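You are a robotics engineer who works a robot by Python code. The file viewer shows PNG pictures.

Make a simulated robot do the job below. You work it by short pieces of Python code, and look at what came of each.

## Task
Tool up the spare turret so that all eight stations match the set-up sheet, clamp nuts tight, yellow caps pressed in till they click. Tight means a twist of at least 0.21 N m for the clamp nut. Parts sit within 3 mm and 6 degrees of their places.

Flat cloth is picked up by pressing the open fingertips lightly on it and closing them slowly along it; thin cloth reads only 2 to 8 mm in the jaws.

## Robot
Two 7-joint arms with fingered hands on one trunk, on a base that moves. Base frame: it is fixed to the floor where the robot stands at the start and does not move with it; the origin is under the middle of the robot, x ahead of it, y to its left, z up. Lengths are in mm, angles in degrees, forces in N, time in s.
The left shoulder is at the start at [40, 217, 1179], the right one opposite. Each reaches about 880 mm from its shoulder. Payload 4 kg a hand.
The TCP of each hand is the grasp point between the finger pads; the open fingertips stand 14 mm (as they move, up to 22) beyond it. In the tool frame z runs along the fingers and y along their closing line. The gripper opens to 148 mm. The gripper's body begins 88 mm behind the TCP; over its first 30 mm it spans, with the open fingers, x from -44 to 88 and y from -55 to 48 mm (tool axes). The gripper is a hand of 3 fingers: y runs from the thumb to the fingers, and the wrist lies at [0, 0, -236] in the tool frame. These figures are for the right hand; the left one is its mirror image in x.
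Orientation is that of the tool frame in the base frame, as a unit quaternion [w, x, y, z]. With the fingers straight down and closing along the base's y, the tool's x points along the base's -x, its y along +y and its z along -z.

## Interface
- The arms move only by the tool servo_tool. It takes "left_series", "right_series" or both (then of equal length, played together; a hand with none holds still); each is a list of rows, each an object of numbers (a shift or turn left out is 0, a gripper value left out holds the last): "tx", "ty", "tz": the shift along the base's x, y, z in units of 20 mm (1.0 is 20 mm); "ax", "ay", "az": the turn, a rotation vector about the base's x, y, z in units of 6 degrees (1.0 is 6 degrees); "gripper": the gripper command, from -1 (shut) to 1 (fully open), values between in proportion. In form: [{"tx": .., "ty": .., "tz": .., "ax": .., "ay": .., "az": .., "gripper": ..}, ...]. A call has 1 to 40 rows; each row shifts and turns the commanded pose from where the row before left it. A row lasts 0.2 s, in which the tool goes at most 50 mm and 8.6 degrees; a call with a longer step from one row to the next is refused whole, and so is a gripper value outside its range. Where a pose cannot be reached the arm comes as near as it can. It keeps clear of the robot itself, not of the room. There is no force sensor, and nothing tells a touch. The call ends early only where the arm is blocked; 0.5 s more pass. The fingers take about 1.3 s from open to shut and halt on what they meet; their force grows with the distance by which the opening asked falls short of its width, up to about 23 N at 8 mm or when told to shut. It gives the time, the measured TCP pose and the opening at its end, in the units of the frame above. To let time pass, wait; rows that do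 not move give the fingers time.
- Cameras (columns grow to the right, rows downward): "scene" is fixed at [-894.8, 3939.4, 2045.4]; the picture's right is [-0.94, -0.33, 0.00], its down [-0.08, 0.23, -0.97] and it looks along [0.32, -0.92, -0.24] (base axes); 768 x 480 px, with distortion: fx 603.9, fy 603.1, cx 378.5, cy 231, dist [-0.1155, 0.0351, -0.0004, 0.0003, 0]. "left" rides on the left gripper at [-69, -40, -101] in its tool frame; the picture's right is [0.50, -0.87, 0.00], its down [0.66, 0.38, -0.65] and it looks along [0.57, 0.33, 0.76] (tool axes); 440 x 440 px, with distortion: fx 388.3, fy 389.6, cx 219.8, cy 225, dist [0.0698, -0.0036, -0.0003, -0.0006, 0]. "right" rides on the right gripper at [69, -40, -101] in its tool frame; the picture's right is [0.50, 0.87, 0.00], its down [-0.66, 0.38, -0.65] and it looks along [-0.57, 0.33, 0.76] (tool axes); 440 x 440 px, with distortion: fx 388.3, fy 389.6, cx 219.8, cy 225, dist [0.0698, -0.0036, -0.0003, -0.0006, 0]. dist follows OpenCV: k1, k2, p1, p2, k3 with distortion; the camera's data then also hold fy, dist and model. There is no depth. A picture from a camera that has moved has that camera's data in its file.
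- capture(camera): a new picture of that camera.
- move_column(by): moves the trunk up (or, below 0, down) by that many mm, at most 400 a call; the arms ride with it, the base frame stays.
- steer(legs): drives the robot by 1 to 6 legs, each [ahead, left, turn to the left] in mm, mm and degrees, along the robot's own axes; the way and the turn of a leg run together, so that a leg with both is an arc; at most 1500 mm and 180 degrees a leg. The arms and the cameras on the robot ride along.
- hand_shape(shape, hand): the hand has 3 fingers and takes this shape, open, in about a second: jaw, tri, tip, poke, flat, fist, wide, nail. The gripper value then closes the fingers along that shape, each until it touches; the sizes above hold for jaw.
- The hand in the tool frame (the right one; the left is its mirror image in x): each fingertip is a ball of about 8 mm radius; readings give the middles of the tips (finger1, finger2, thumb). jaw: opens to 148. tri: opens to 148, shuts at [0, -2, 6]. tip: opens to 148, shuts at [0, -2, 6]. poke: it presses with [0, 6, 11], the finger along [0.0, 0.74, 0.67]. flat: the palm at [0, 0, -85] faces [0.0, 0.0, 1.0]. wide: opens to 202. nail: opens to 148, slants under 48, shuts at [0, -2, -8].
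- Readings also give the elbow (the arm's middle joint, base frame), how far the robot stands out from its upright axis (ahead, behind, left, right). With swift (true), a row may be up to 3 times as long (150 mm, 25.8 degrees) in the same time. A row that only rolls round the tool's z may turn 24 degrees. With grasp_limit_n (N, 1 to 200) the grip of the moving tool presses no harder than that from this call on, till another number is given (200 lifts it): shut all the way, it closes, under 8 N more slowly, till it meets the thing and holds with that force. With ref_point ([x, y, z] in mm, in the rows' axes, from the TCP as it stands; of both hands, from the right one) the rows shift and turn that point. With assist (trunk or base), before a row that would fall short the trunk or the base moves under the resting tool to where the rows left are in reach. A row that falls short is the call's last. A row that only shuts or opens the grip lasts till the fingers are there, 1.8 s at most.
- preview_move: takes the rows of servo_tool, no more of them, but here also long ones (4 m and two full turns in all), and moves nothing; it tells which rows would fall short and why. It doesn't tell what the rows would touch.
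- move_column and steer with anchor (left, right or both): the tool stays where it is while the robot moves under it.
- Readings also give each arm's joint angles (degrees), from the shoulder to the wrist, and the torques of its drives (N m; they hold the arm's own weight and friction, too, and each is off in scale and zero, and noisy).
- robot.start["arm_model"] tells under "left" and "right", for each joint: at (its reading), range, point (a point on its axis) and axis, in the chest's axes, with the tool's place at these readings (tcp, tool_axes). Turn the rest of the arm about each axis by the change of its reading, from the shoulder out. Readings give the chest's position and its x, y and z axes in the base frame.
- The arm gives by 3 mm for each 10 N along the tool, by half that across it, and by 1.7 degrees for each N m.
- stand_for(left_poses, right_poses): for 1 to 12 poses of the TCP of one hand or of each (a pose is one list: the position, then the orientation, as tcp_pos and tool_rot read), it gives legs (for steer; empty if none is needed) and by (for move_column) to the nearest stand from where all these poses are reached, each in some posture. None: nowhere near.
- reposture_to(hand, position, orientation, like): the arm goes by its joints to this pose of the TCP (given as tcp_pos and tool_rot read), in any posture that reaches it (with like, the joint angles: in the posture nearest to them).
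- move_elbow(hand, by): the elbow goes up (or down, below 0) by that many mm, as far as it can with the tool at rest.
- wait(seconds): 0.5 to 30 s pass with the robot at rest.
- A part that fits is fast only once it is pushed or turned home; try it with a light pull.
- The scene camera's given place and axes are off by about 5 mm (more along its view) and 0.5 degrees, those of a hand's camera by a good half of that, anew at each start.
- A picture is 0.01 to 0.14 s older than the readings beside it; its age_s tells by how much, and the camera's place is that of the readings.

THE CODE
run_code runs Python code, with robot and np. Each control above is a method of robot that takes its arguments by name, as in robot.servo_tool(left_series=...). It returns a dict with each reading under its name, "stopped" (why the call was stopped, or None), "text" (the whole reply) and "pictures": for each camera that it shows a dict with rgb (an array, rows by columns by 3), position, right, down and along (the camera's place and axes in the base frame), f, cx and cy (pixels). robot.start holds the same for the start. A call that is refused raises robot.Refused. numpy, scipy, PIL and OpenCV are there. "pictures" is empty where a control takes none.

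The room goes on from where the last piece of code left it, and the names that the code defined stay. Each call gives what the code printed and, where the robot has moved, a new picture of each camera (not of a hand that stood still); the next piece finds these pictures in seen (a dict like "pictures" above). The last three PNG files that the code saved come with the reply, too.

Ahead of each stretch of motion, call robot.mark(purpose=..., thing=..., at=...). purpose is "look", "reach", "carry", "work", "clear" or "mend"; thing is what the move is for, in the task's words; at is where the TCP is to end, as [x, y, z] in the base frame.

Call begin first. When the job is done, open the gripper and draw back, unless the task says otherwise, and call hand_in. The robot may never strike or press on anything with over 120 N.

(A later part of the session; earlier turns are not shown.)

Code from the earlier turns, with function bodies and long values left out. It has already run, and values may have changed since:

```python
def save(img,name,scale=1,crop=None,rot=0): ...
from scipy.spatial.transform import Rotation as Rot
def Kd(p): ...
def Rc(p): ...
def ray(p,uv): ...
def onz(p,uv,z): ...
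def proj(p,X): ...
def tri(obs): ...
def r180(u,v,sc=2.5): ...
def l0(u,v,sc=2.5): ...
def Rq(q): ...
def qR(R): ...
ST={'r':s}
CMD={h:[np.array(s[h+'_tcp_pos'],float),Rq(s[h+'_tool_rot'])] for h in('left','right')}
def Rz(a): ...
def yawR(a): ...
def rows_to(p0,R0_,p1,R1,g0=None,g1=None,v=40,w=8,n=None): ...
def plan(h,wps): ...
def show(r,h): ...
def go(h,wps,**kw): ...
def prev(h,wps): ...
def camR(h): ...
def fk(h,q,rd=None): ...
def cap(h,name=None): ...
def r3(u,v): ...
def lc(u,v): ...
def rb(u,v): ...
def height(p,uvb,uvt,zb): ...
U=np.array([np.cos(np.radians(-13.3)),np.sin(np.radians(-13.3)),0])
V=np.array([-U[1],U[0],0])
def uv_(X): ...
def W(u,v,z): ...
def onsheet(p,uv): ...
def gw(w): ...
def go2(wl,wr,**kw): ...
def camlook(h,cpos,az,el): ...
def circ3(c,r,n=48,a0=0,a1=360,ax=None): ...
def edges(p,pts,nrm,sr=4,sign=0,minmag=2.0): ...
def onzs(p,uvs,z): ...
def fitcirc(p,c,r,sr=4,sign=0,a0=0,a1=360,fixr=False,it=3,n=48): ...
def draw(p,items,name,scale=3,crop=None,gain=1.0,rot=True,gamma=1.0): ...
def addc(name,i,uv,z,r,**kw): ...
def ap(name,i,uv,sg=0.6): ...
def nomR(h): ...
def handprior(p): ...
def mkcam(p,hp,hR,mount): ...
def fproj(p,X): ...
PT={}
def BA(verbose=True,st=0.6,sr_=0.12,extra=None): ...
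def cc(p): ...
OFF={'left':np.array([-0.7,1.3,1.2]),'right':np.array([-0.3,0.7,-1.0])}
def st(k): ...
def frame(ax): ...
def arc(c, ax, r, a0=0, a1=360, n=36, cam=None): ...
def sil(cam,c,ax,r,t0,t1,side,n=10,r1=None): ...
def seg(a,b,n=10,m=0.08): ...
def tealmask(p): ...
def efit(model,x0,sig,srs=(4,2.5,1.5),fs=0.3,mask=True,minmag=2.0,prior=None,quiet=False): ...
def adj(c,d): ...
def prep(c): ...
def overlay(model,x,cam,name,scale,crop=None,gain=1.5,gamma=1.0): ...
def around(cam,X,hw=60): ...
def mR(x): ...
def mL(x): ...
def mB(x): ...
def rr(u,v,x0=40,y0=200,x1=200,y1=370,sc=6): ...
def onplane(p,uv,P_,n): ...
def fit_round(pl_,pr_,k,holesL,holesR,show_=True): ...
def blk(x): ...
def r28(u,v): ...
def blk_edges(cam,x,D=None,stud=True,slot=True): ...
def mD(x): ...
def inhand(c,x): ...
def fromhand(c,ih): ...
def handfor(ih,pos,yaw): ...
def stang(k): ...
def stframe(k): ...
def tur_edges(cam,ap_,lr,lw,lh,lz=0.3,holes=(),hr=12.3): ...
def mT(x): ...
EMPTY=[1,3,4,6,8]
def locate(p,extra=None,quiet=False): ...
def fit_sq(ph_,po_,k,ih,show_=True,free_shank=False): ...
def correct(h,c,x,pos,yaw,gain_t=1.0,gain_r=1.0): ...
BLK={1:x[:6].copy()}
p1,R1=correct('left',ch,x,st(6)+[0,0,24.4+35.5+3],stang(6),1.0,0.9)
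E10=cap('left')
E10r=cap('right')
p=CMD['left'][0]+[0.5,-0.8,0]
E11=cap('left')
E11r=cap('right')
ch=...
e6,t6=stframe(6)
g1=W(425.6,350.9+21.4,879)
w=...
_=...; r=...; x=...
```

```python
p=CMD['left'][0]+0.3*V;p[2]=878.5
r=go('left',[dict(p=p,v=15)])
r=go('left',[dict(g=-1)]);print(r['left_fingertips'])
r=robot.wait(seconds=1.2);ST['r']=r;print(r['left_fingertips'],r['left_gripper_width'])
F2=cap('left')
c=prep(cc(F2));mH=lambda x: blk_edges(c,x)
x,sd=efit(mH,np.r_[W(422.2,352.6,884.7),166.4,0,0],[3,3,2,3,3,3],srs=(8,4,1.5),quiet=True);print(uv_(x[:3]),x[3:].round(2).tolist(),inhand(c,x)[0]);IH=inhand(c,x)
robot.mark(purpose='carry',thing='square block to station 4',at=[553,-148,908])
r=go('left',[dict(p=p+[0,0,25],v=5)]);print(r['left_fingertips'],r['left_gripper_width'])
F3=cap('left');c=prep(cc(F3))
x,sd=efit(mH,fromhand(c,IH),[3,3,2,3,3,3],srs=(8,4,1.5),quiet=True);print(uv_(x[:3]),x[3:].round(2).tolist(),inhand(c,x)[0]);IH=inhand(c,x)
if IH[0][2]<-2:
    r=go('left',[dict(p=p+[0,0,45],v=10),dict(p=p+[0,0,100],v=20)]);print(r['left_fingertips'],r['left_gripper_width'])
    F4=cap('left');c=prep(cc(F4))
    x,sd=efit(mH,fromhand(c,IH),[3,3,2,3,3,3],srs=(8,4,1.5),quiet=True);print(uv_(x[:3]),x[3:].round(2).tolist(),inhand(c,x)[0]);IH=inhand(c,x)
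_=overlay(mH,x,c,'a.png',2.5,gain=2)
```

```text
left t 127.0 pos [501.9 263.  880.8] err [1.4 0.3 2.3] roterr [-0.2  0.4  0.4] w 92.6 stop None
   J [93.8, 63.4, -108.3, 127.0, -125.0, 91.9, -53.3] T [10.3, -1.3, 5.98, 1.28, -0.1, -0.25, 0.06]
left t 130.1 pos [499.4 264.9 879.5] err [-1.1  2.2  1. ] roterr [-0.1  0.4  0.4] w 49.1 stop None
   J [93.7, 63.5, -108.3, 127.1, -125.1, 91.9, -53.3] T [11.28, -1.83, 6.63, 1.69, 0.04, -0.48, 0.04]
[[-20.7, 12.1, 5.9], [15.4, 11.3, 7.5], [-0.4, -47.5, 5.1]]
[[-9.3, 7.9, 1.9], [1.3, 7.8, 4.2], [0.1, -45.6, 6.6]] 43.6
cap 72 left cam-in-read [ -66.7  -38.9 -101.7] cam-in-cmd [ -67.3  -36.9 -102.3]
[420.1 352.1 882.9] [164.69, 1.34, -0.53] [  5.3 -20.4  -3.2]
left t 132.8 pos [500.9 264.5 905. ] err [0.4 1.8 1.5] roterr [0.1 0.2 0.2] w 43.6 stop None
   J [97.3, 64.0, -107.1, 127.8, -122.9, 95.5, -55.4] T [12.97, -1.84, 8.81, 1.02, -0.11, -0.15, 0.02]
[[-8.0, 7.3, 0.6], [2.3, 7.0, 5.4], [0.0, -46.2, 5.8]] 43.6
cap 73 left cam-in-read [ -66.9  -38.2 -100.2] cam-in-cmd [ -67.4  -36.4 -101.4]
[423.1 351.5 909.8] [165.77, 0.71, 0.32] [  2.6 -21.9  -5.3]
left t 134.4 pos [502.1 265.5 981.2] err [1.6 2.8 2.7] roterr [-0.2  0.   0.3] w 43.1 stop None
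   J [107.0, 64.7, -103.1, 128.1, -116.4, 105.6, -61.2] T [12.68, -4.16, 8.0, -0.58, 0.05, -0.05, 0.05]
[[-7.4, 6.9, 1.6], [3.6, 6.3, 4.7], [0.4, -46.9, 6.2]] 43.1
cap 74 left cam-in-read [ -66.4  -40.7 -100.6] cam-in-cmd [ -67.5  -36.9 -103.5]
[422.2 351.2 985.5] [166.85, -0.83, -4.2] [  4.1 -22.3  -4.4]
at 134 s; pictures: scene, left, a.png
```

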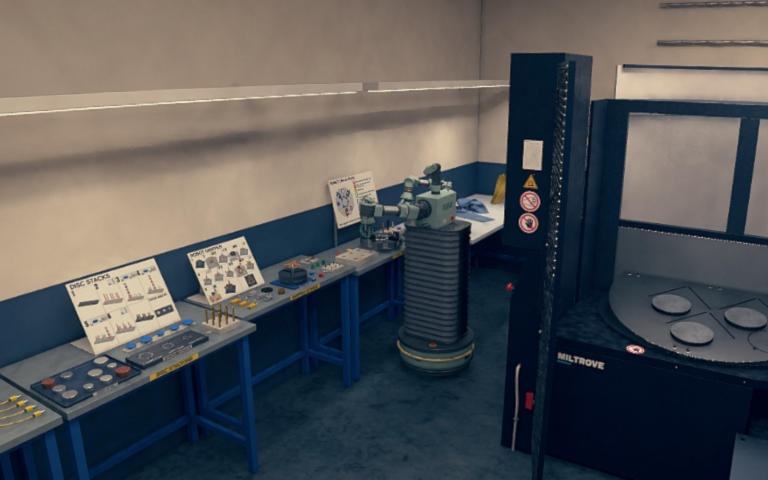

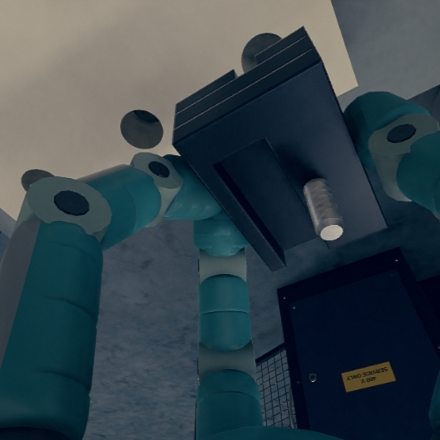

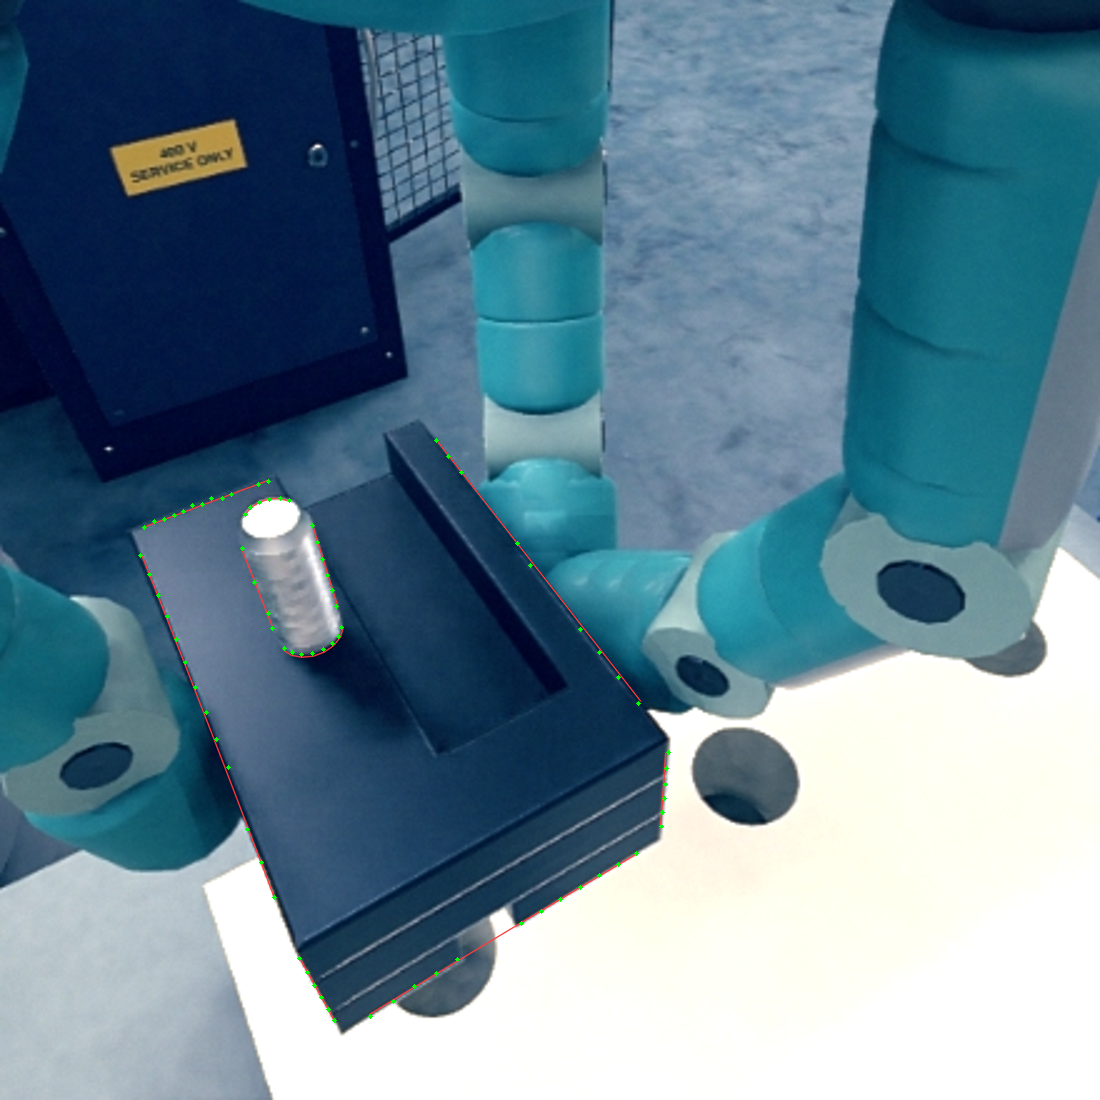

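```python
ph,Rh=handfor(IH,st(4)+[0,0,24.4+35.5+14],stang(4));print(uv_(ph))
R_0=CMD['left'][1];rv=(Rh*R_0.inv()).as_rotvec();print(np.degrees(rv))
Rm=Rot.from_rotvec(rv*0.2)*R_0
w=[dict(p=W(450,305,1000),R=Rm),dict(p=ph+[0,0,38]-OFF['left'],R=Rh),dict(p=ph-OFF['left'],v=13)]
_=prev('left',w)
if 'every row' in _['text']:
    r=go('left',w);print(r['left_fingertips'])
    F5=cap('left');F5r=cap('right')
    x,d,ch=fit_sq(F5,F5r,4,IH);print(inhand(ch,x)[0])
```

```text
[570.2 -16.7 957.4]
[ -4.7   2.8 134.8]
21 every row is in reach
left fingertips at the last pose, as now bent (base frame): [[542.0, -146.0, 955.0], [548.0, -155.0, 952.0], [592.0, -124.0, 951.0]]
left t 140.0 pos [ 551.6 -148.8  956. ] err [-0.1  0.7  0.4] roterr [-0.1 -0.1  0. ] w 43.2 stop None
   J [88.5, -0.1, -85.0, 76.1, -131.5, 110.6, 84.5] T [21.47, -0.71, 8.64, 1.99, -0.23, -0.21, 0.06]
[[-5.2, 7.4, 0.2], [5.2, 6.0, 6.4], [0.5, -47.8, 5.5]]
cap 75 left cam-in-read [ -69.   -39.8 -101.7] cam-in-cmd [ -69.8  -39.9 -102. ]
cap 76 right cam-in-read [  68.8  -38.2 -100.6] cam-in-cmd [  67.6  -39.5 -100. ]
locate left [-0.23, 0.56, 0.13, 0.01, 0.04, -0.01] sd [0.17, 0.2, 0.27] n 32 hand-cmd [-0.3  1.2  0.8]
locate right [-0.9, -0.61, -0.64, -0.03, 0.06, -0.01] sd [0.25, 0.17, 0.27] n 290 hand-cmd [ 0.1  0.  -1.5]
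block [574.03, -140.11, 961.59, -55.97, 3.7, 1.14, 1.0, 0.02, 34.9] sd [0.03, 0.05, 0.06, 0.08, 0.14, 0.14, 0.25, 0.29, 0.32]
tip-hole [ 1.3  2.  14. ] top-hole [ 1.9 -1.  73.2] yaw err 2.62
[  5.2 -23.7  -4.6]
at 140 s; pictures: scene, left, a.png, b.png
```

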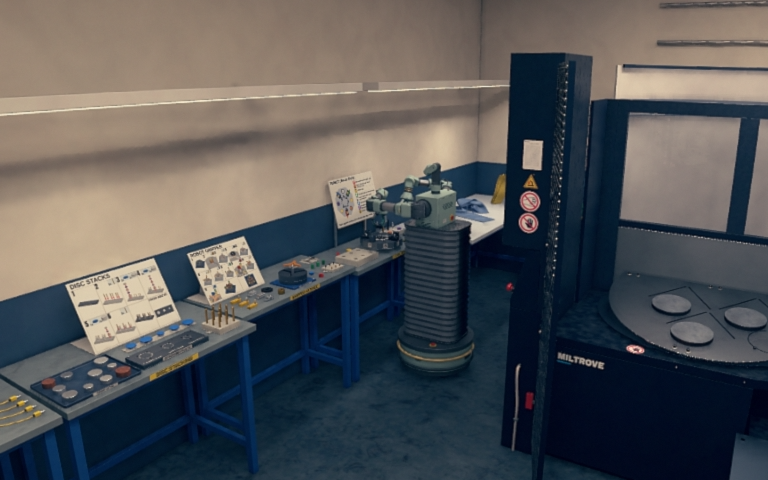

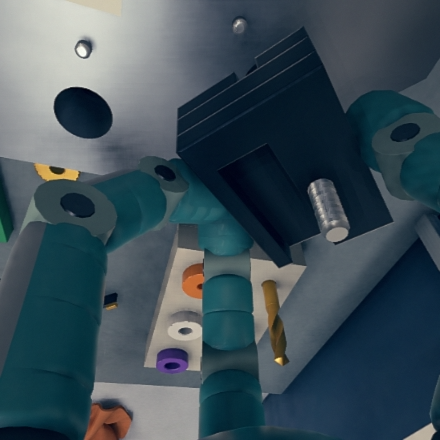

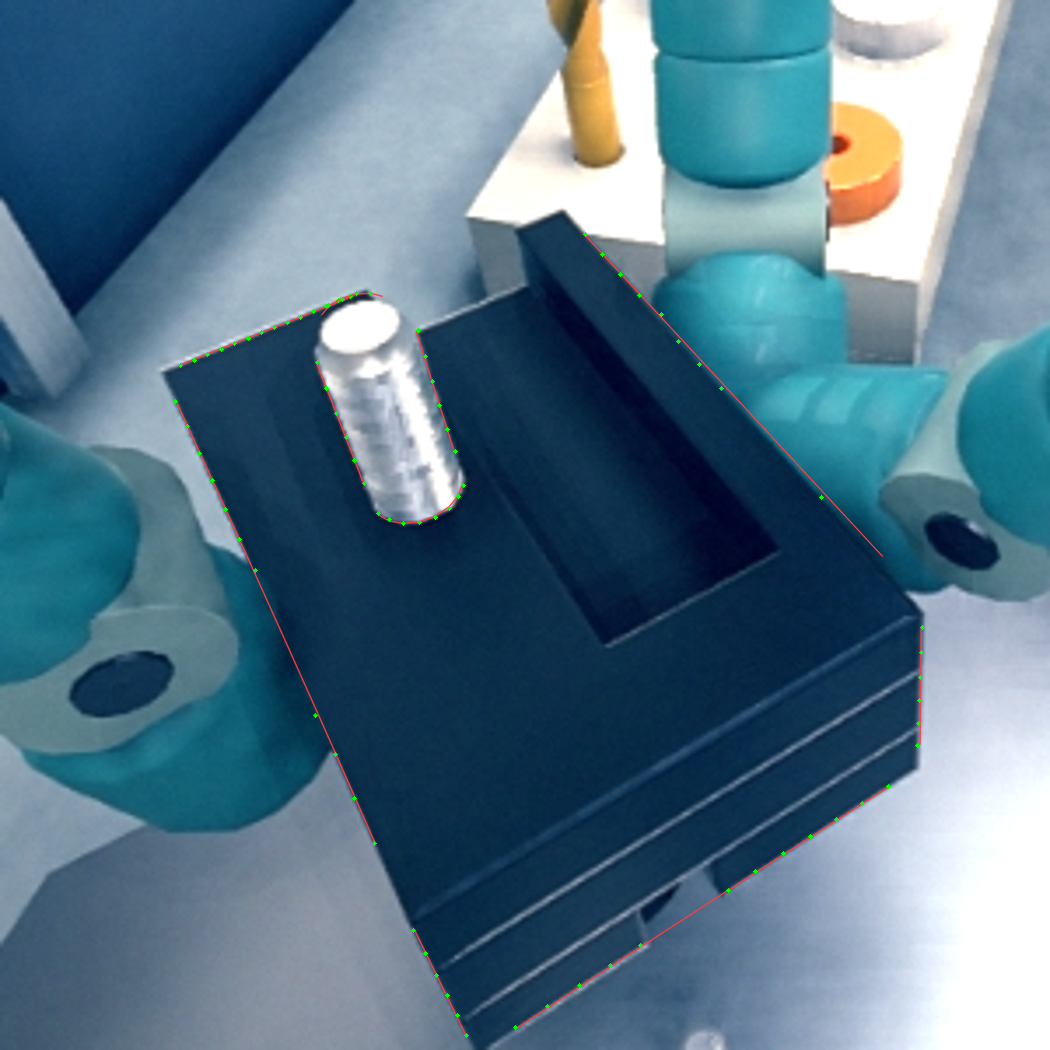

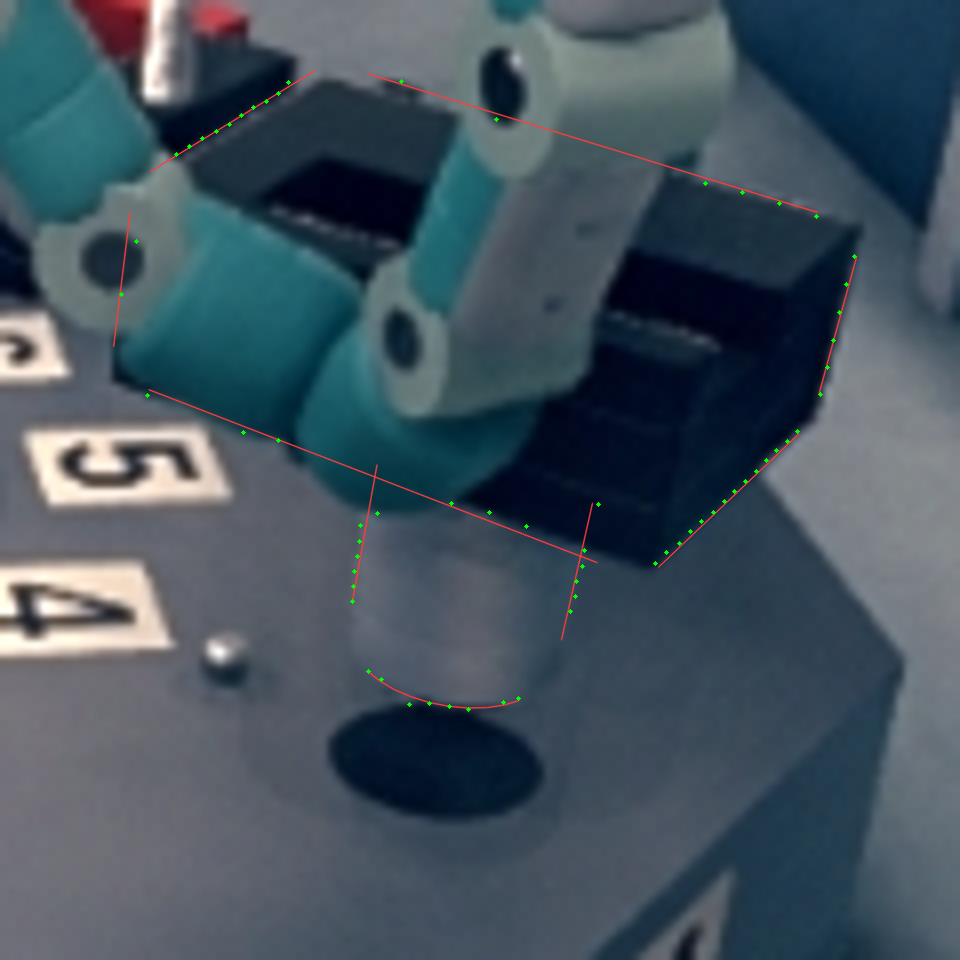

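```python
p1,R1=correct('left',ch,x,st(4)+[0,0,24.4+35.5+3.5],stang(4),1.0,1.0)
r=go('left',[dict(p=p1-0.5*stframe(4)[0],R=R1,n=3)]);print(r['left_fingertips'])
F6=cap('left');F6r=cap('right')
x,d,ch=fit_sq(F6,F6r,4,inhand(ch,x));print(inhand(ch,x)[0])
```

```text
correction [-2.2  1.7 -9.8] [-3.7 -1.1 -2.6]
left t 141.0 pos [ 549.7 -145.7  946.7] err [0.5 1.6 0.8] roterr [ 0.4 -0.3  0. ] w 43.2 stop None
   J [86.1, 2.6, -83.7, 81.4, -132.9, 107.3, 85.9] T [20.0, -0.92, 9.2, 1.69, -0.35, -0.46, 0.03]
[[-5.1, 6.2, 0.2], [5.2, 6.0, 6.4], [0.5, -47.8, 5.5]]
cap 77 left cam-in-read [ -68.8  -38.4 -101.5] cam-in-cmd [ -69.4  -38.8 -103.1]
cap 78 right cam-in-read [  68.9  -38.  -100.6] cam-in-cmd [  67.4  -39.5 -100. ]
locate left [-0.73, 0.28, 0.2, 0.01, 0.08, 0.04] sd [0.21, 0.27, 0.34] n 26 hand-cmd [-1.1  1.5  1.2]
locate right [-0.88, -0.62, -0.59, -0.03, -0.01, -0.01] sd [0.26, 0.18, 0.29] n 264 hand-cmd [ 0.3  0.2 -1.3]
block [571.17, -138.52, 952.0, -58.64, 0.56, -0.02, 0.88, 0.03, 34.87] sd [0.03, 0.06, 0.07, 0.08, 0.15, 0.14, 0.22, 0.29, 0.29]
tip-hole [-0.4  0.4  4.4] top-hole [-0.9  0.6 63.7] yaw err -0.04
[  5.2 -23.7  -4.3]
at 141 s; pictures: scene, left, a.png, b.png
```

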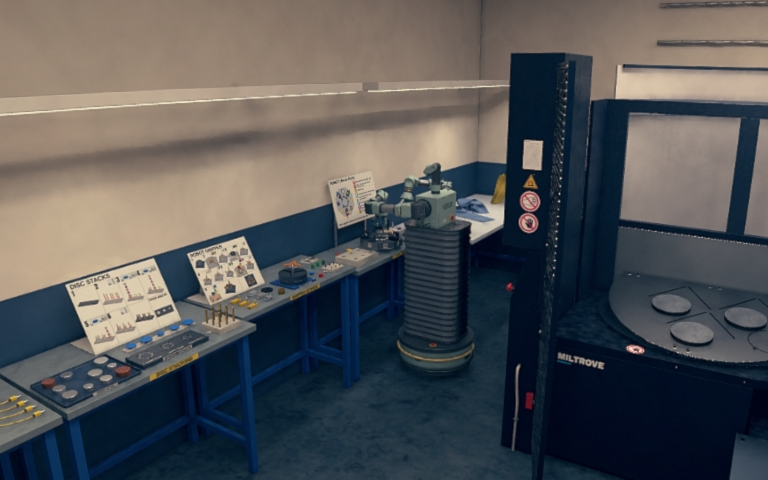

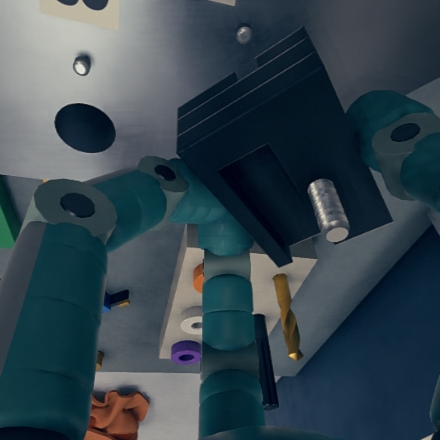

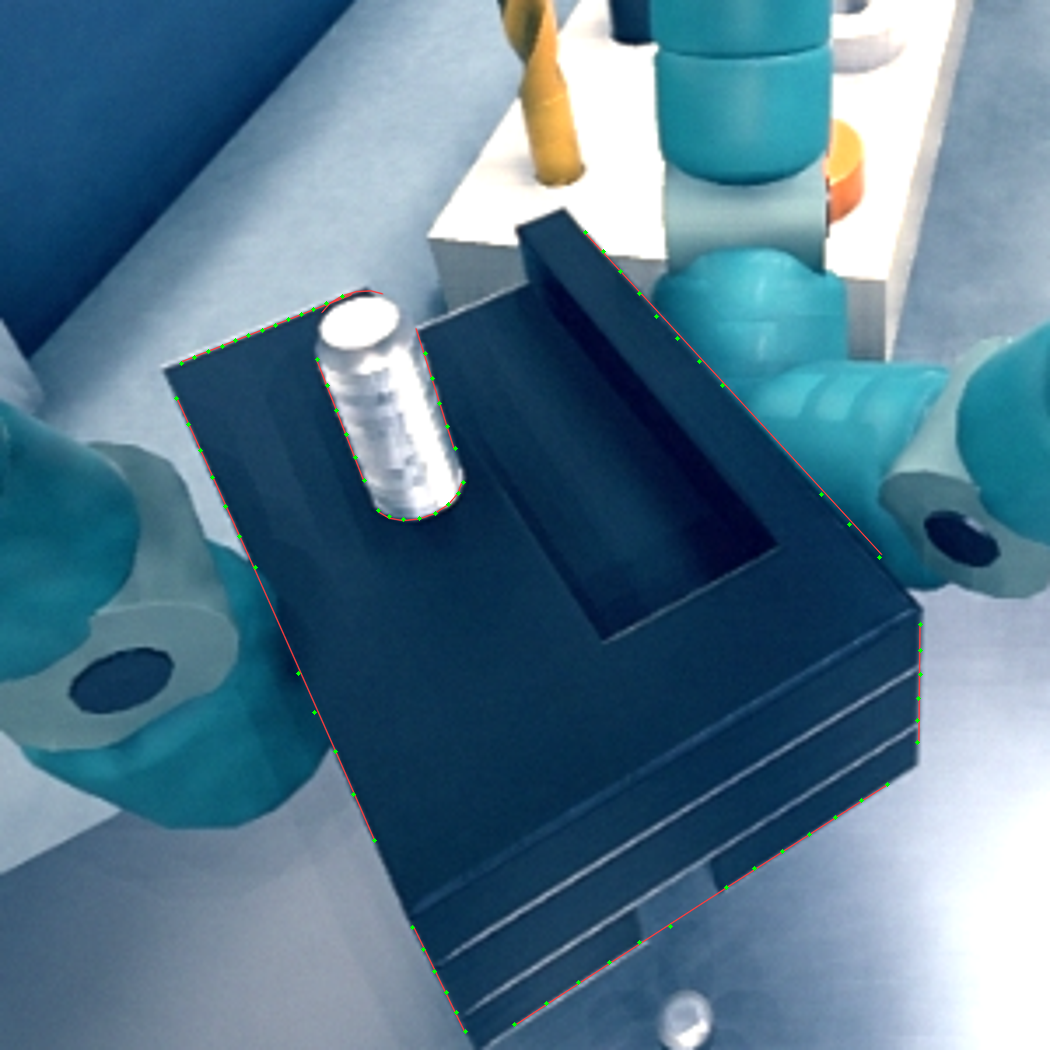

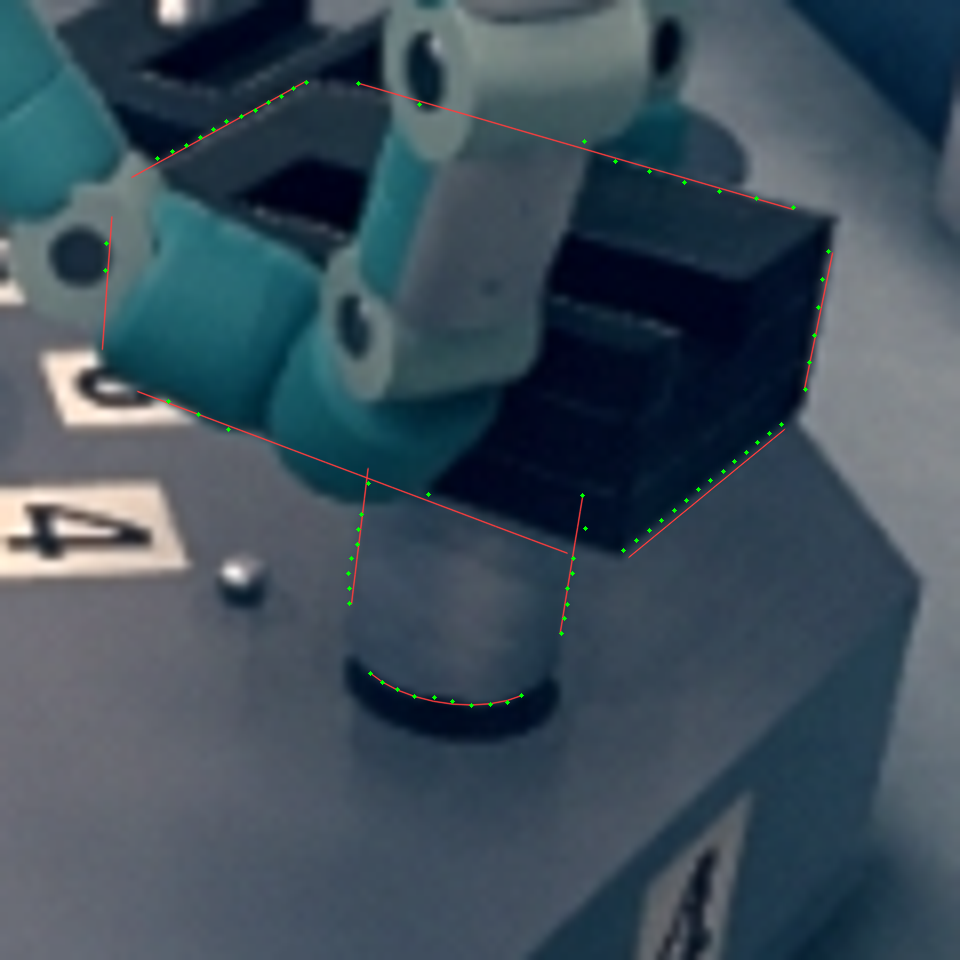

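```python
p=CMD['left'][0]+[0.3,-0.2,0]
r=go('left',[dict(p=p+[0,0,-2],n=1),dict(p=p+[0,0,-11],v=3),dict(p=p+[0,0,-30],v=6.5)]);print(r['left_fingertips'])
F7=cap('left');F7r=cap('right')
x,d,ch=fit_sq(F7,F7r,4,inhand(ch,x));print(inhand(ch,x)[0])
```

```text
left t 143.0 pos [ 550.2 -145.7  916.5] err [0.7 1.8 0.6] roterr [ 0.3 -0.2  0. ] w 43.1 stop None
   J [83.0, 2.7, -84.9, 81.0, -134.4, 104.6, 86.6] T [20.21, -0.81, 8.28, 1.41, -0.52, -0.27, 0.09]
[[-5.1, 6.2, 0.2], [4.4, 6.0, 7.8], [0.5, -47.8, 5.5]]
cap 79 left cam-in-read [ -69.5  -37.9 -102.4] cam-in-cmd [ -70.4  -38.8 -103.7]
cap 80 right cam-in-read [  68.8  -38.1 -100.6] cam-in-cmd [  67.9  -39.5 -100.1]
locate left [0.21, 0.35, -0.3, 0.02, 0.08, 0.11] sd [0.13, 0.12, 0.27] n 23 hand-cmd [-0.4  2.   1. ]
locate right [-0.91, -0.63, -0.54, -0.04, 0.04, -0.01] sd [0.26, 0.2, 0.32] n 224 hand-cmd [-0.  -0.2 -1.3]
block [572.14, -138.26, 921.76, -58.81, 0.31, -0.09, 0.36, 0.06, 34.57] sd [0.03, 0.05, 0.08, 0.09, 0.17, 0.13, 0.29, 0.29, 0.46]
tip-hole [  0.4   0.9 -25.6] top-hole [ 0.   0.8 33.4] yaw err -0.21
[  5.3 -23.7  -4.3]
at 143 s; pictures: scene, left, a.png, b.png
```

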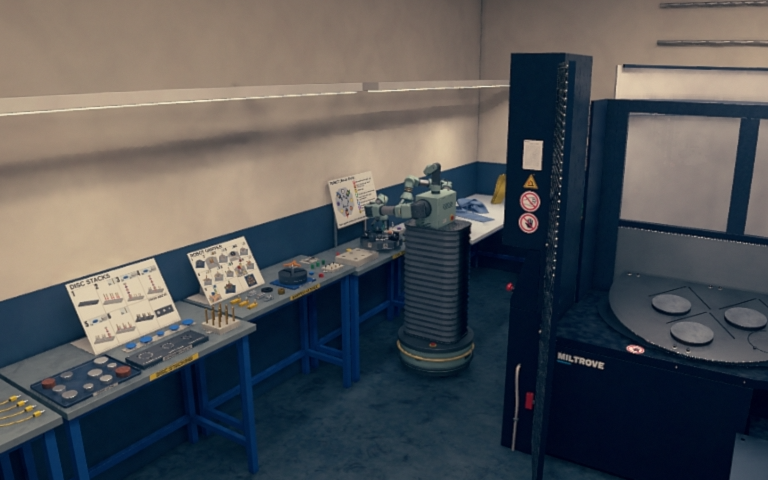

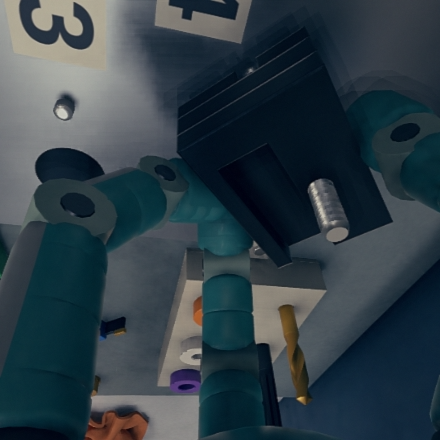

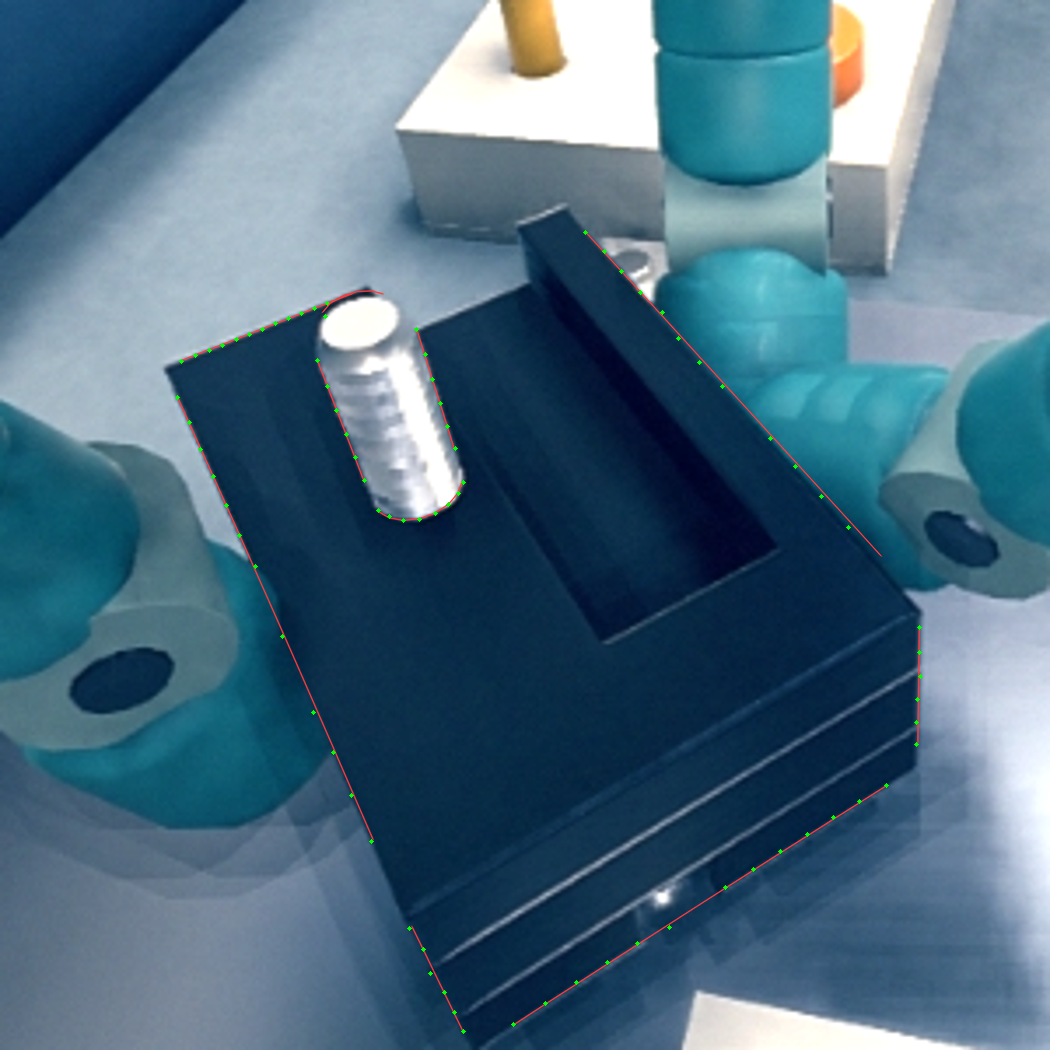

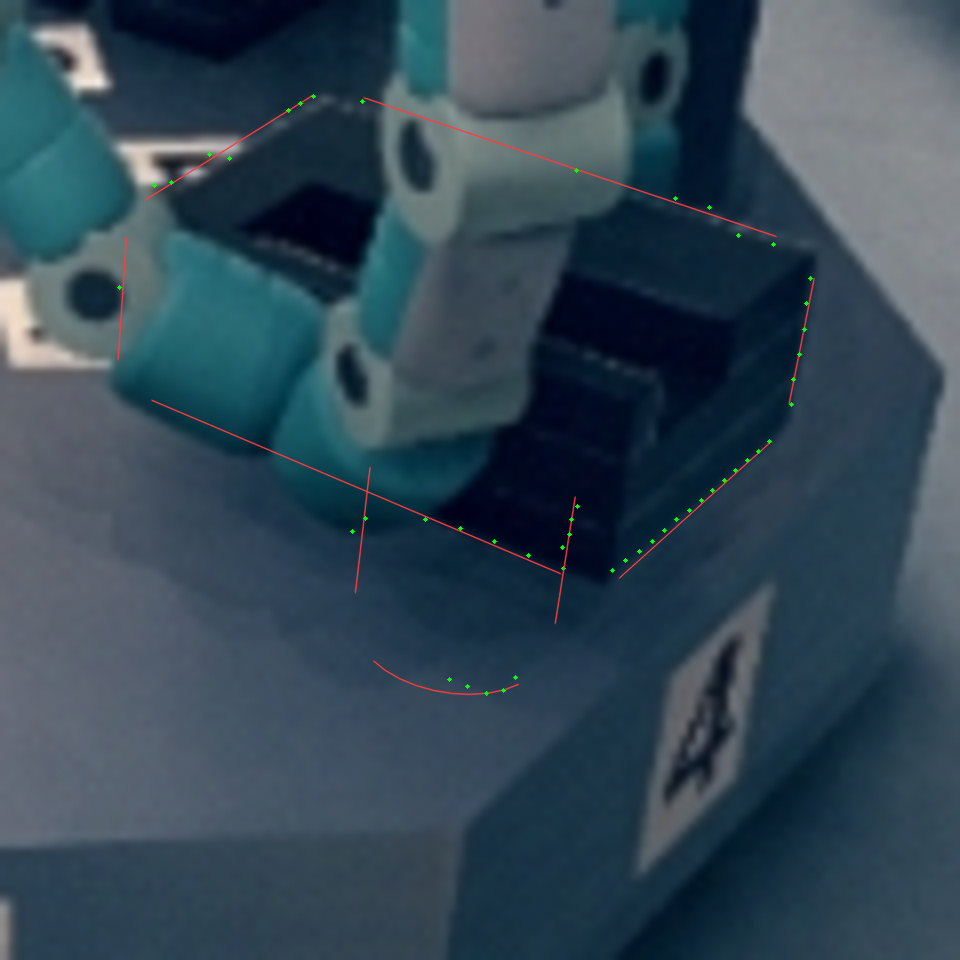

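```python
r=go('left',[dict(p=CMD['left'][0]+[0,-0.4,-10.2],v=3)])
F8=cap('left');F8r=cap('right')
x,d,ch=fit_sq(F8,F8r,4,inhand(ch,x));print(inhand(ch,x)[0])
```

```text
left t 144.0 pos [ 549.5 -147.2  907.7] err [-0.   0.7  2. ] roterr [ 0.4 -0.3  0. ] w 43.2 stop None
   J [82.2, 2.5, -85.2, 80.7, -135.0, 103.9, 87.0] T [18.9, -1.2, 8.14, 2.08, 0.02, -0.07, 0.11]
cap 81 left cam-in-read [ -69.2  -38.7 -101.8] cam-in-cmd [ -69.2  -38.3 -104.5]
cap 82 right cam-in-read [  68.7  -37.9 -100.8] cam-in-cmd [ 67.5 -39.5 -99.9]
locate left [-0.29, 0.71, -0.37, 0.05, 0.02, 0.0] sd [0.12, 0.24, 0.21] n 25 hand-cmd [-0.9  1.2  2.1]
locate right [-0.82, -0.7, -0.44, -0.1, 0.07, -0.02] sd [0.26, 0.2, 0.31] n 235 hand-cmd [ 0.3  0.  -1.3]
block [571.82, -139.71, 912.15, -58.86, 0.91, -0.09, -1.52, -0.05, 35.07] sd [0.03, 0.06, 0.06, 0.09, 0.14, 0.12, 0.3, 0.29, 0.55]
tip-hole [ -1.    1.6 -35.6] top-hole [-0.3 -0.6 23.8] yaw err -0.26
[  5.6 -23.7  -3.7]
at 144 s; pictures: scene, left, a.png, b.png
```

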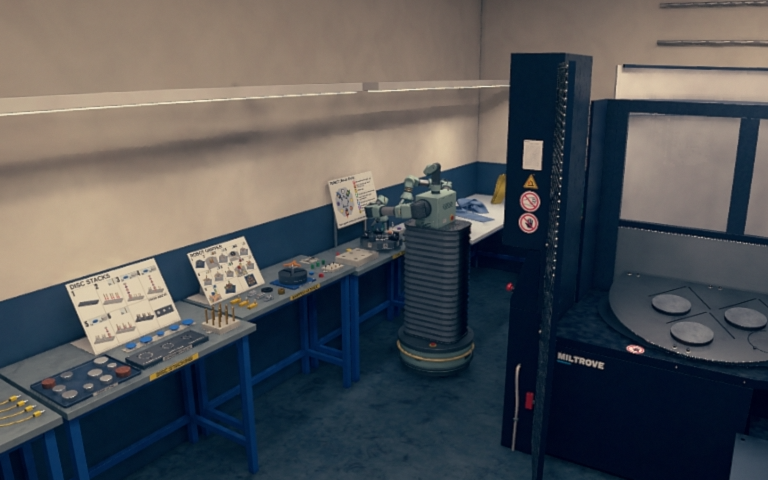

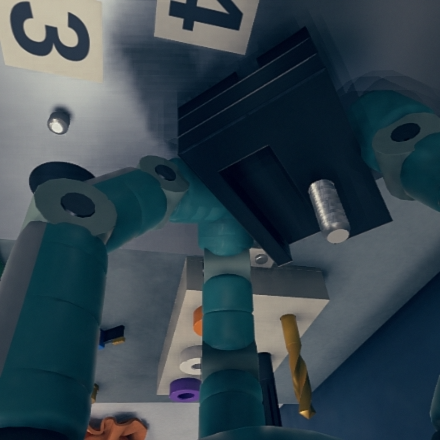

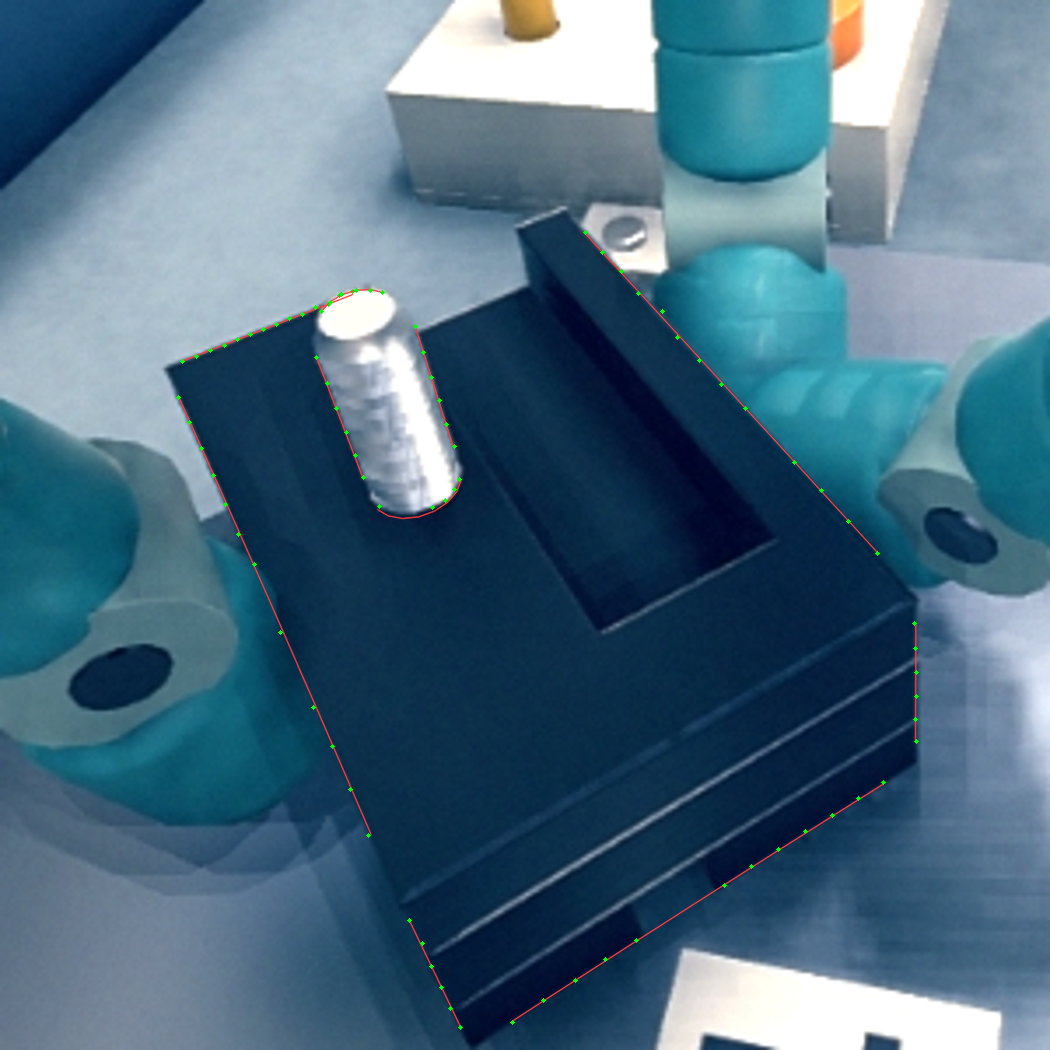

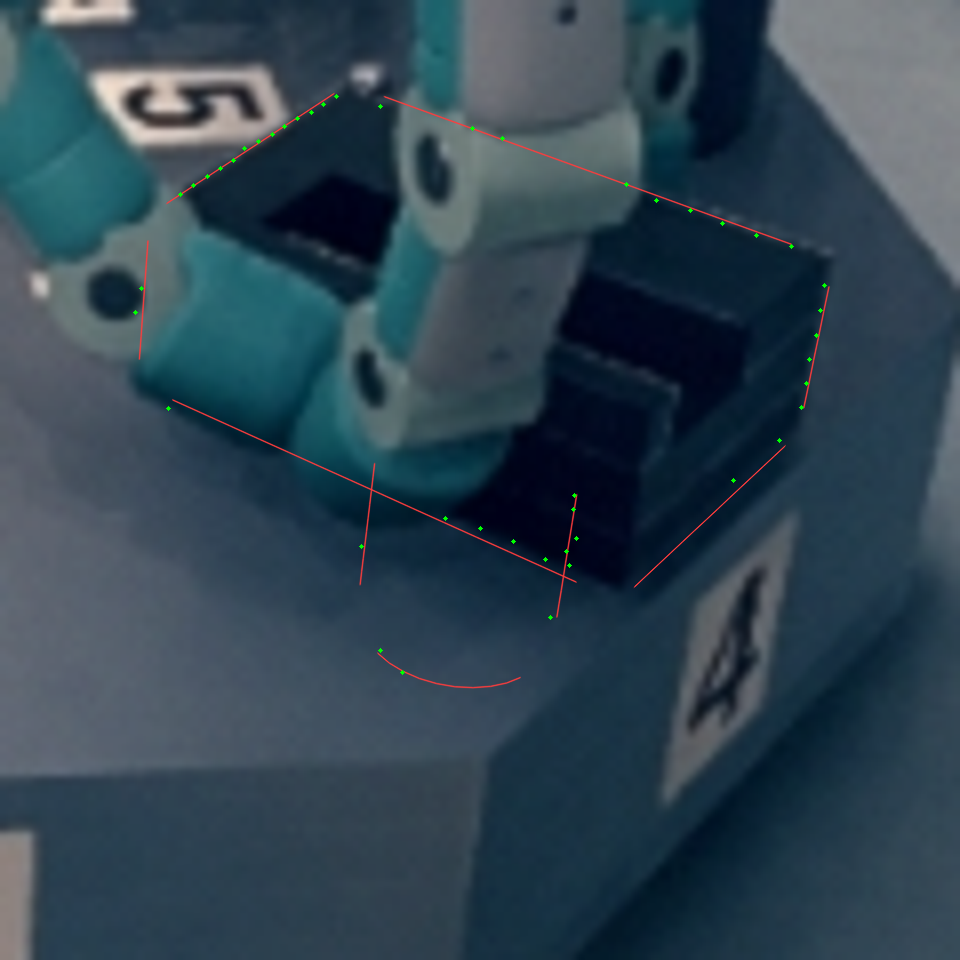

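```python
BLK[4]=np.r_[st(4)+[0,0,24.2],stang(4)-360,0,0];EMPTY.remove(4)
robot.mark(purpose='clear',thing='square block at station 4',at=[550,-147,965])
p=CMD['left'][0].copy()
r=go('left',[dict(g=gw(92),n=1),dict(n=1),dict(p=p+[0,0,4],R=yawR(119),n=2),dict(n=2)])
capL=PT['cap1'].copy()
robot.mark(purpose='reach',thing='yellow cap for station 8',at=[float(capL[0]),float(capL[1]),842])
w=[dict(p=p+[0,0,60],v=28),dict(p=W(590,270,962),R=yawR(152),g=gw(62),v=46),dict(p=np.r_[capL[:2],892]-OFF['left'],R=yawR(160),v=32)]
_=prev('left',w)
if 'every row' in _['text']:
    r=go('left',w)
    G1=cap('left');G1r=cap('right')
    _=draw(G1,[],'a.png',2.5,gain=1.5);_=draw(G1r,[],'b.png',2.5,gain=1.5)
```

```text
left t 146.7 pos [ 549.3 -145.8  911.3] err [-0.2  2.1  1.6] roterr [0.4 0.  0.1] w 94.8 stop None
   J [85.4, -2.8, -88.7, 70.0, -130.3, 109.6, 79.7] T [17.82, -1.94, 6.14, 1.02, -0.06, -0.11, 0.03]
12 every row is in reach
left fingertips at the last pose, as now bent (base frame): [[628.0, 155.0, 885.0], [717.0, 123.0, 885.0], [700.0, 215.0, 885.0]]
left t 150.4 pos [683.4 164.1 890.3] err [1.9 0.9 0.1] roterr [ 0.5 -0.1 -0.1] w 61.7 stop None
   J [80.7, 36.5, -83.7, 79.4, -132.7, 108.6, 90.8] T [17.27, -0.1, 6.78, 0.75, -0.11, -0.05, 0.11]
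cap 83 left cam-in-read [ -69.4  -40.6 -101.4] cam-in-cmd [ -67.6  -41.5 -101.9]
cap 84 right cam-in-read [  68.6  -38.3 -100.6] cam-in-cmd [  67.3  -39.  -100.1]
at 150 s; pictures: scene, left, a.png, b.png
```

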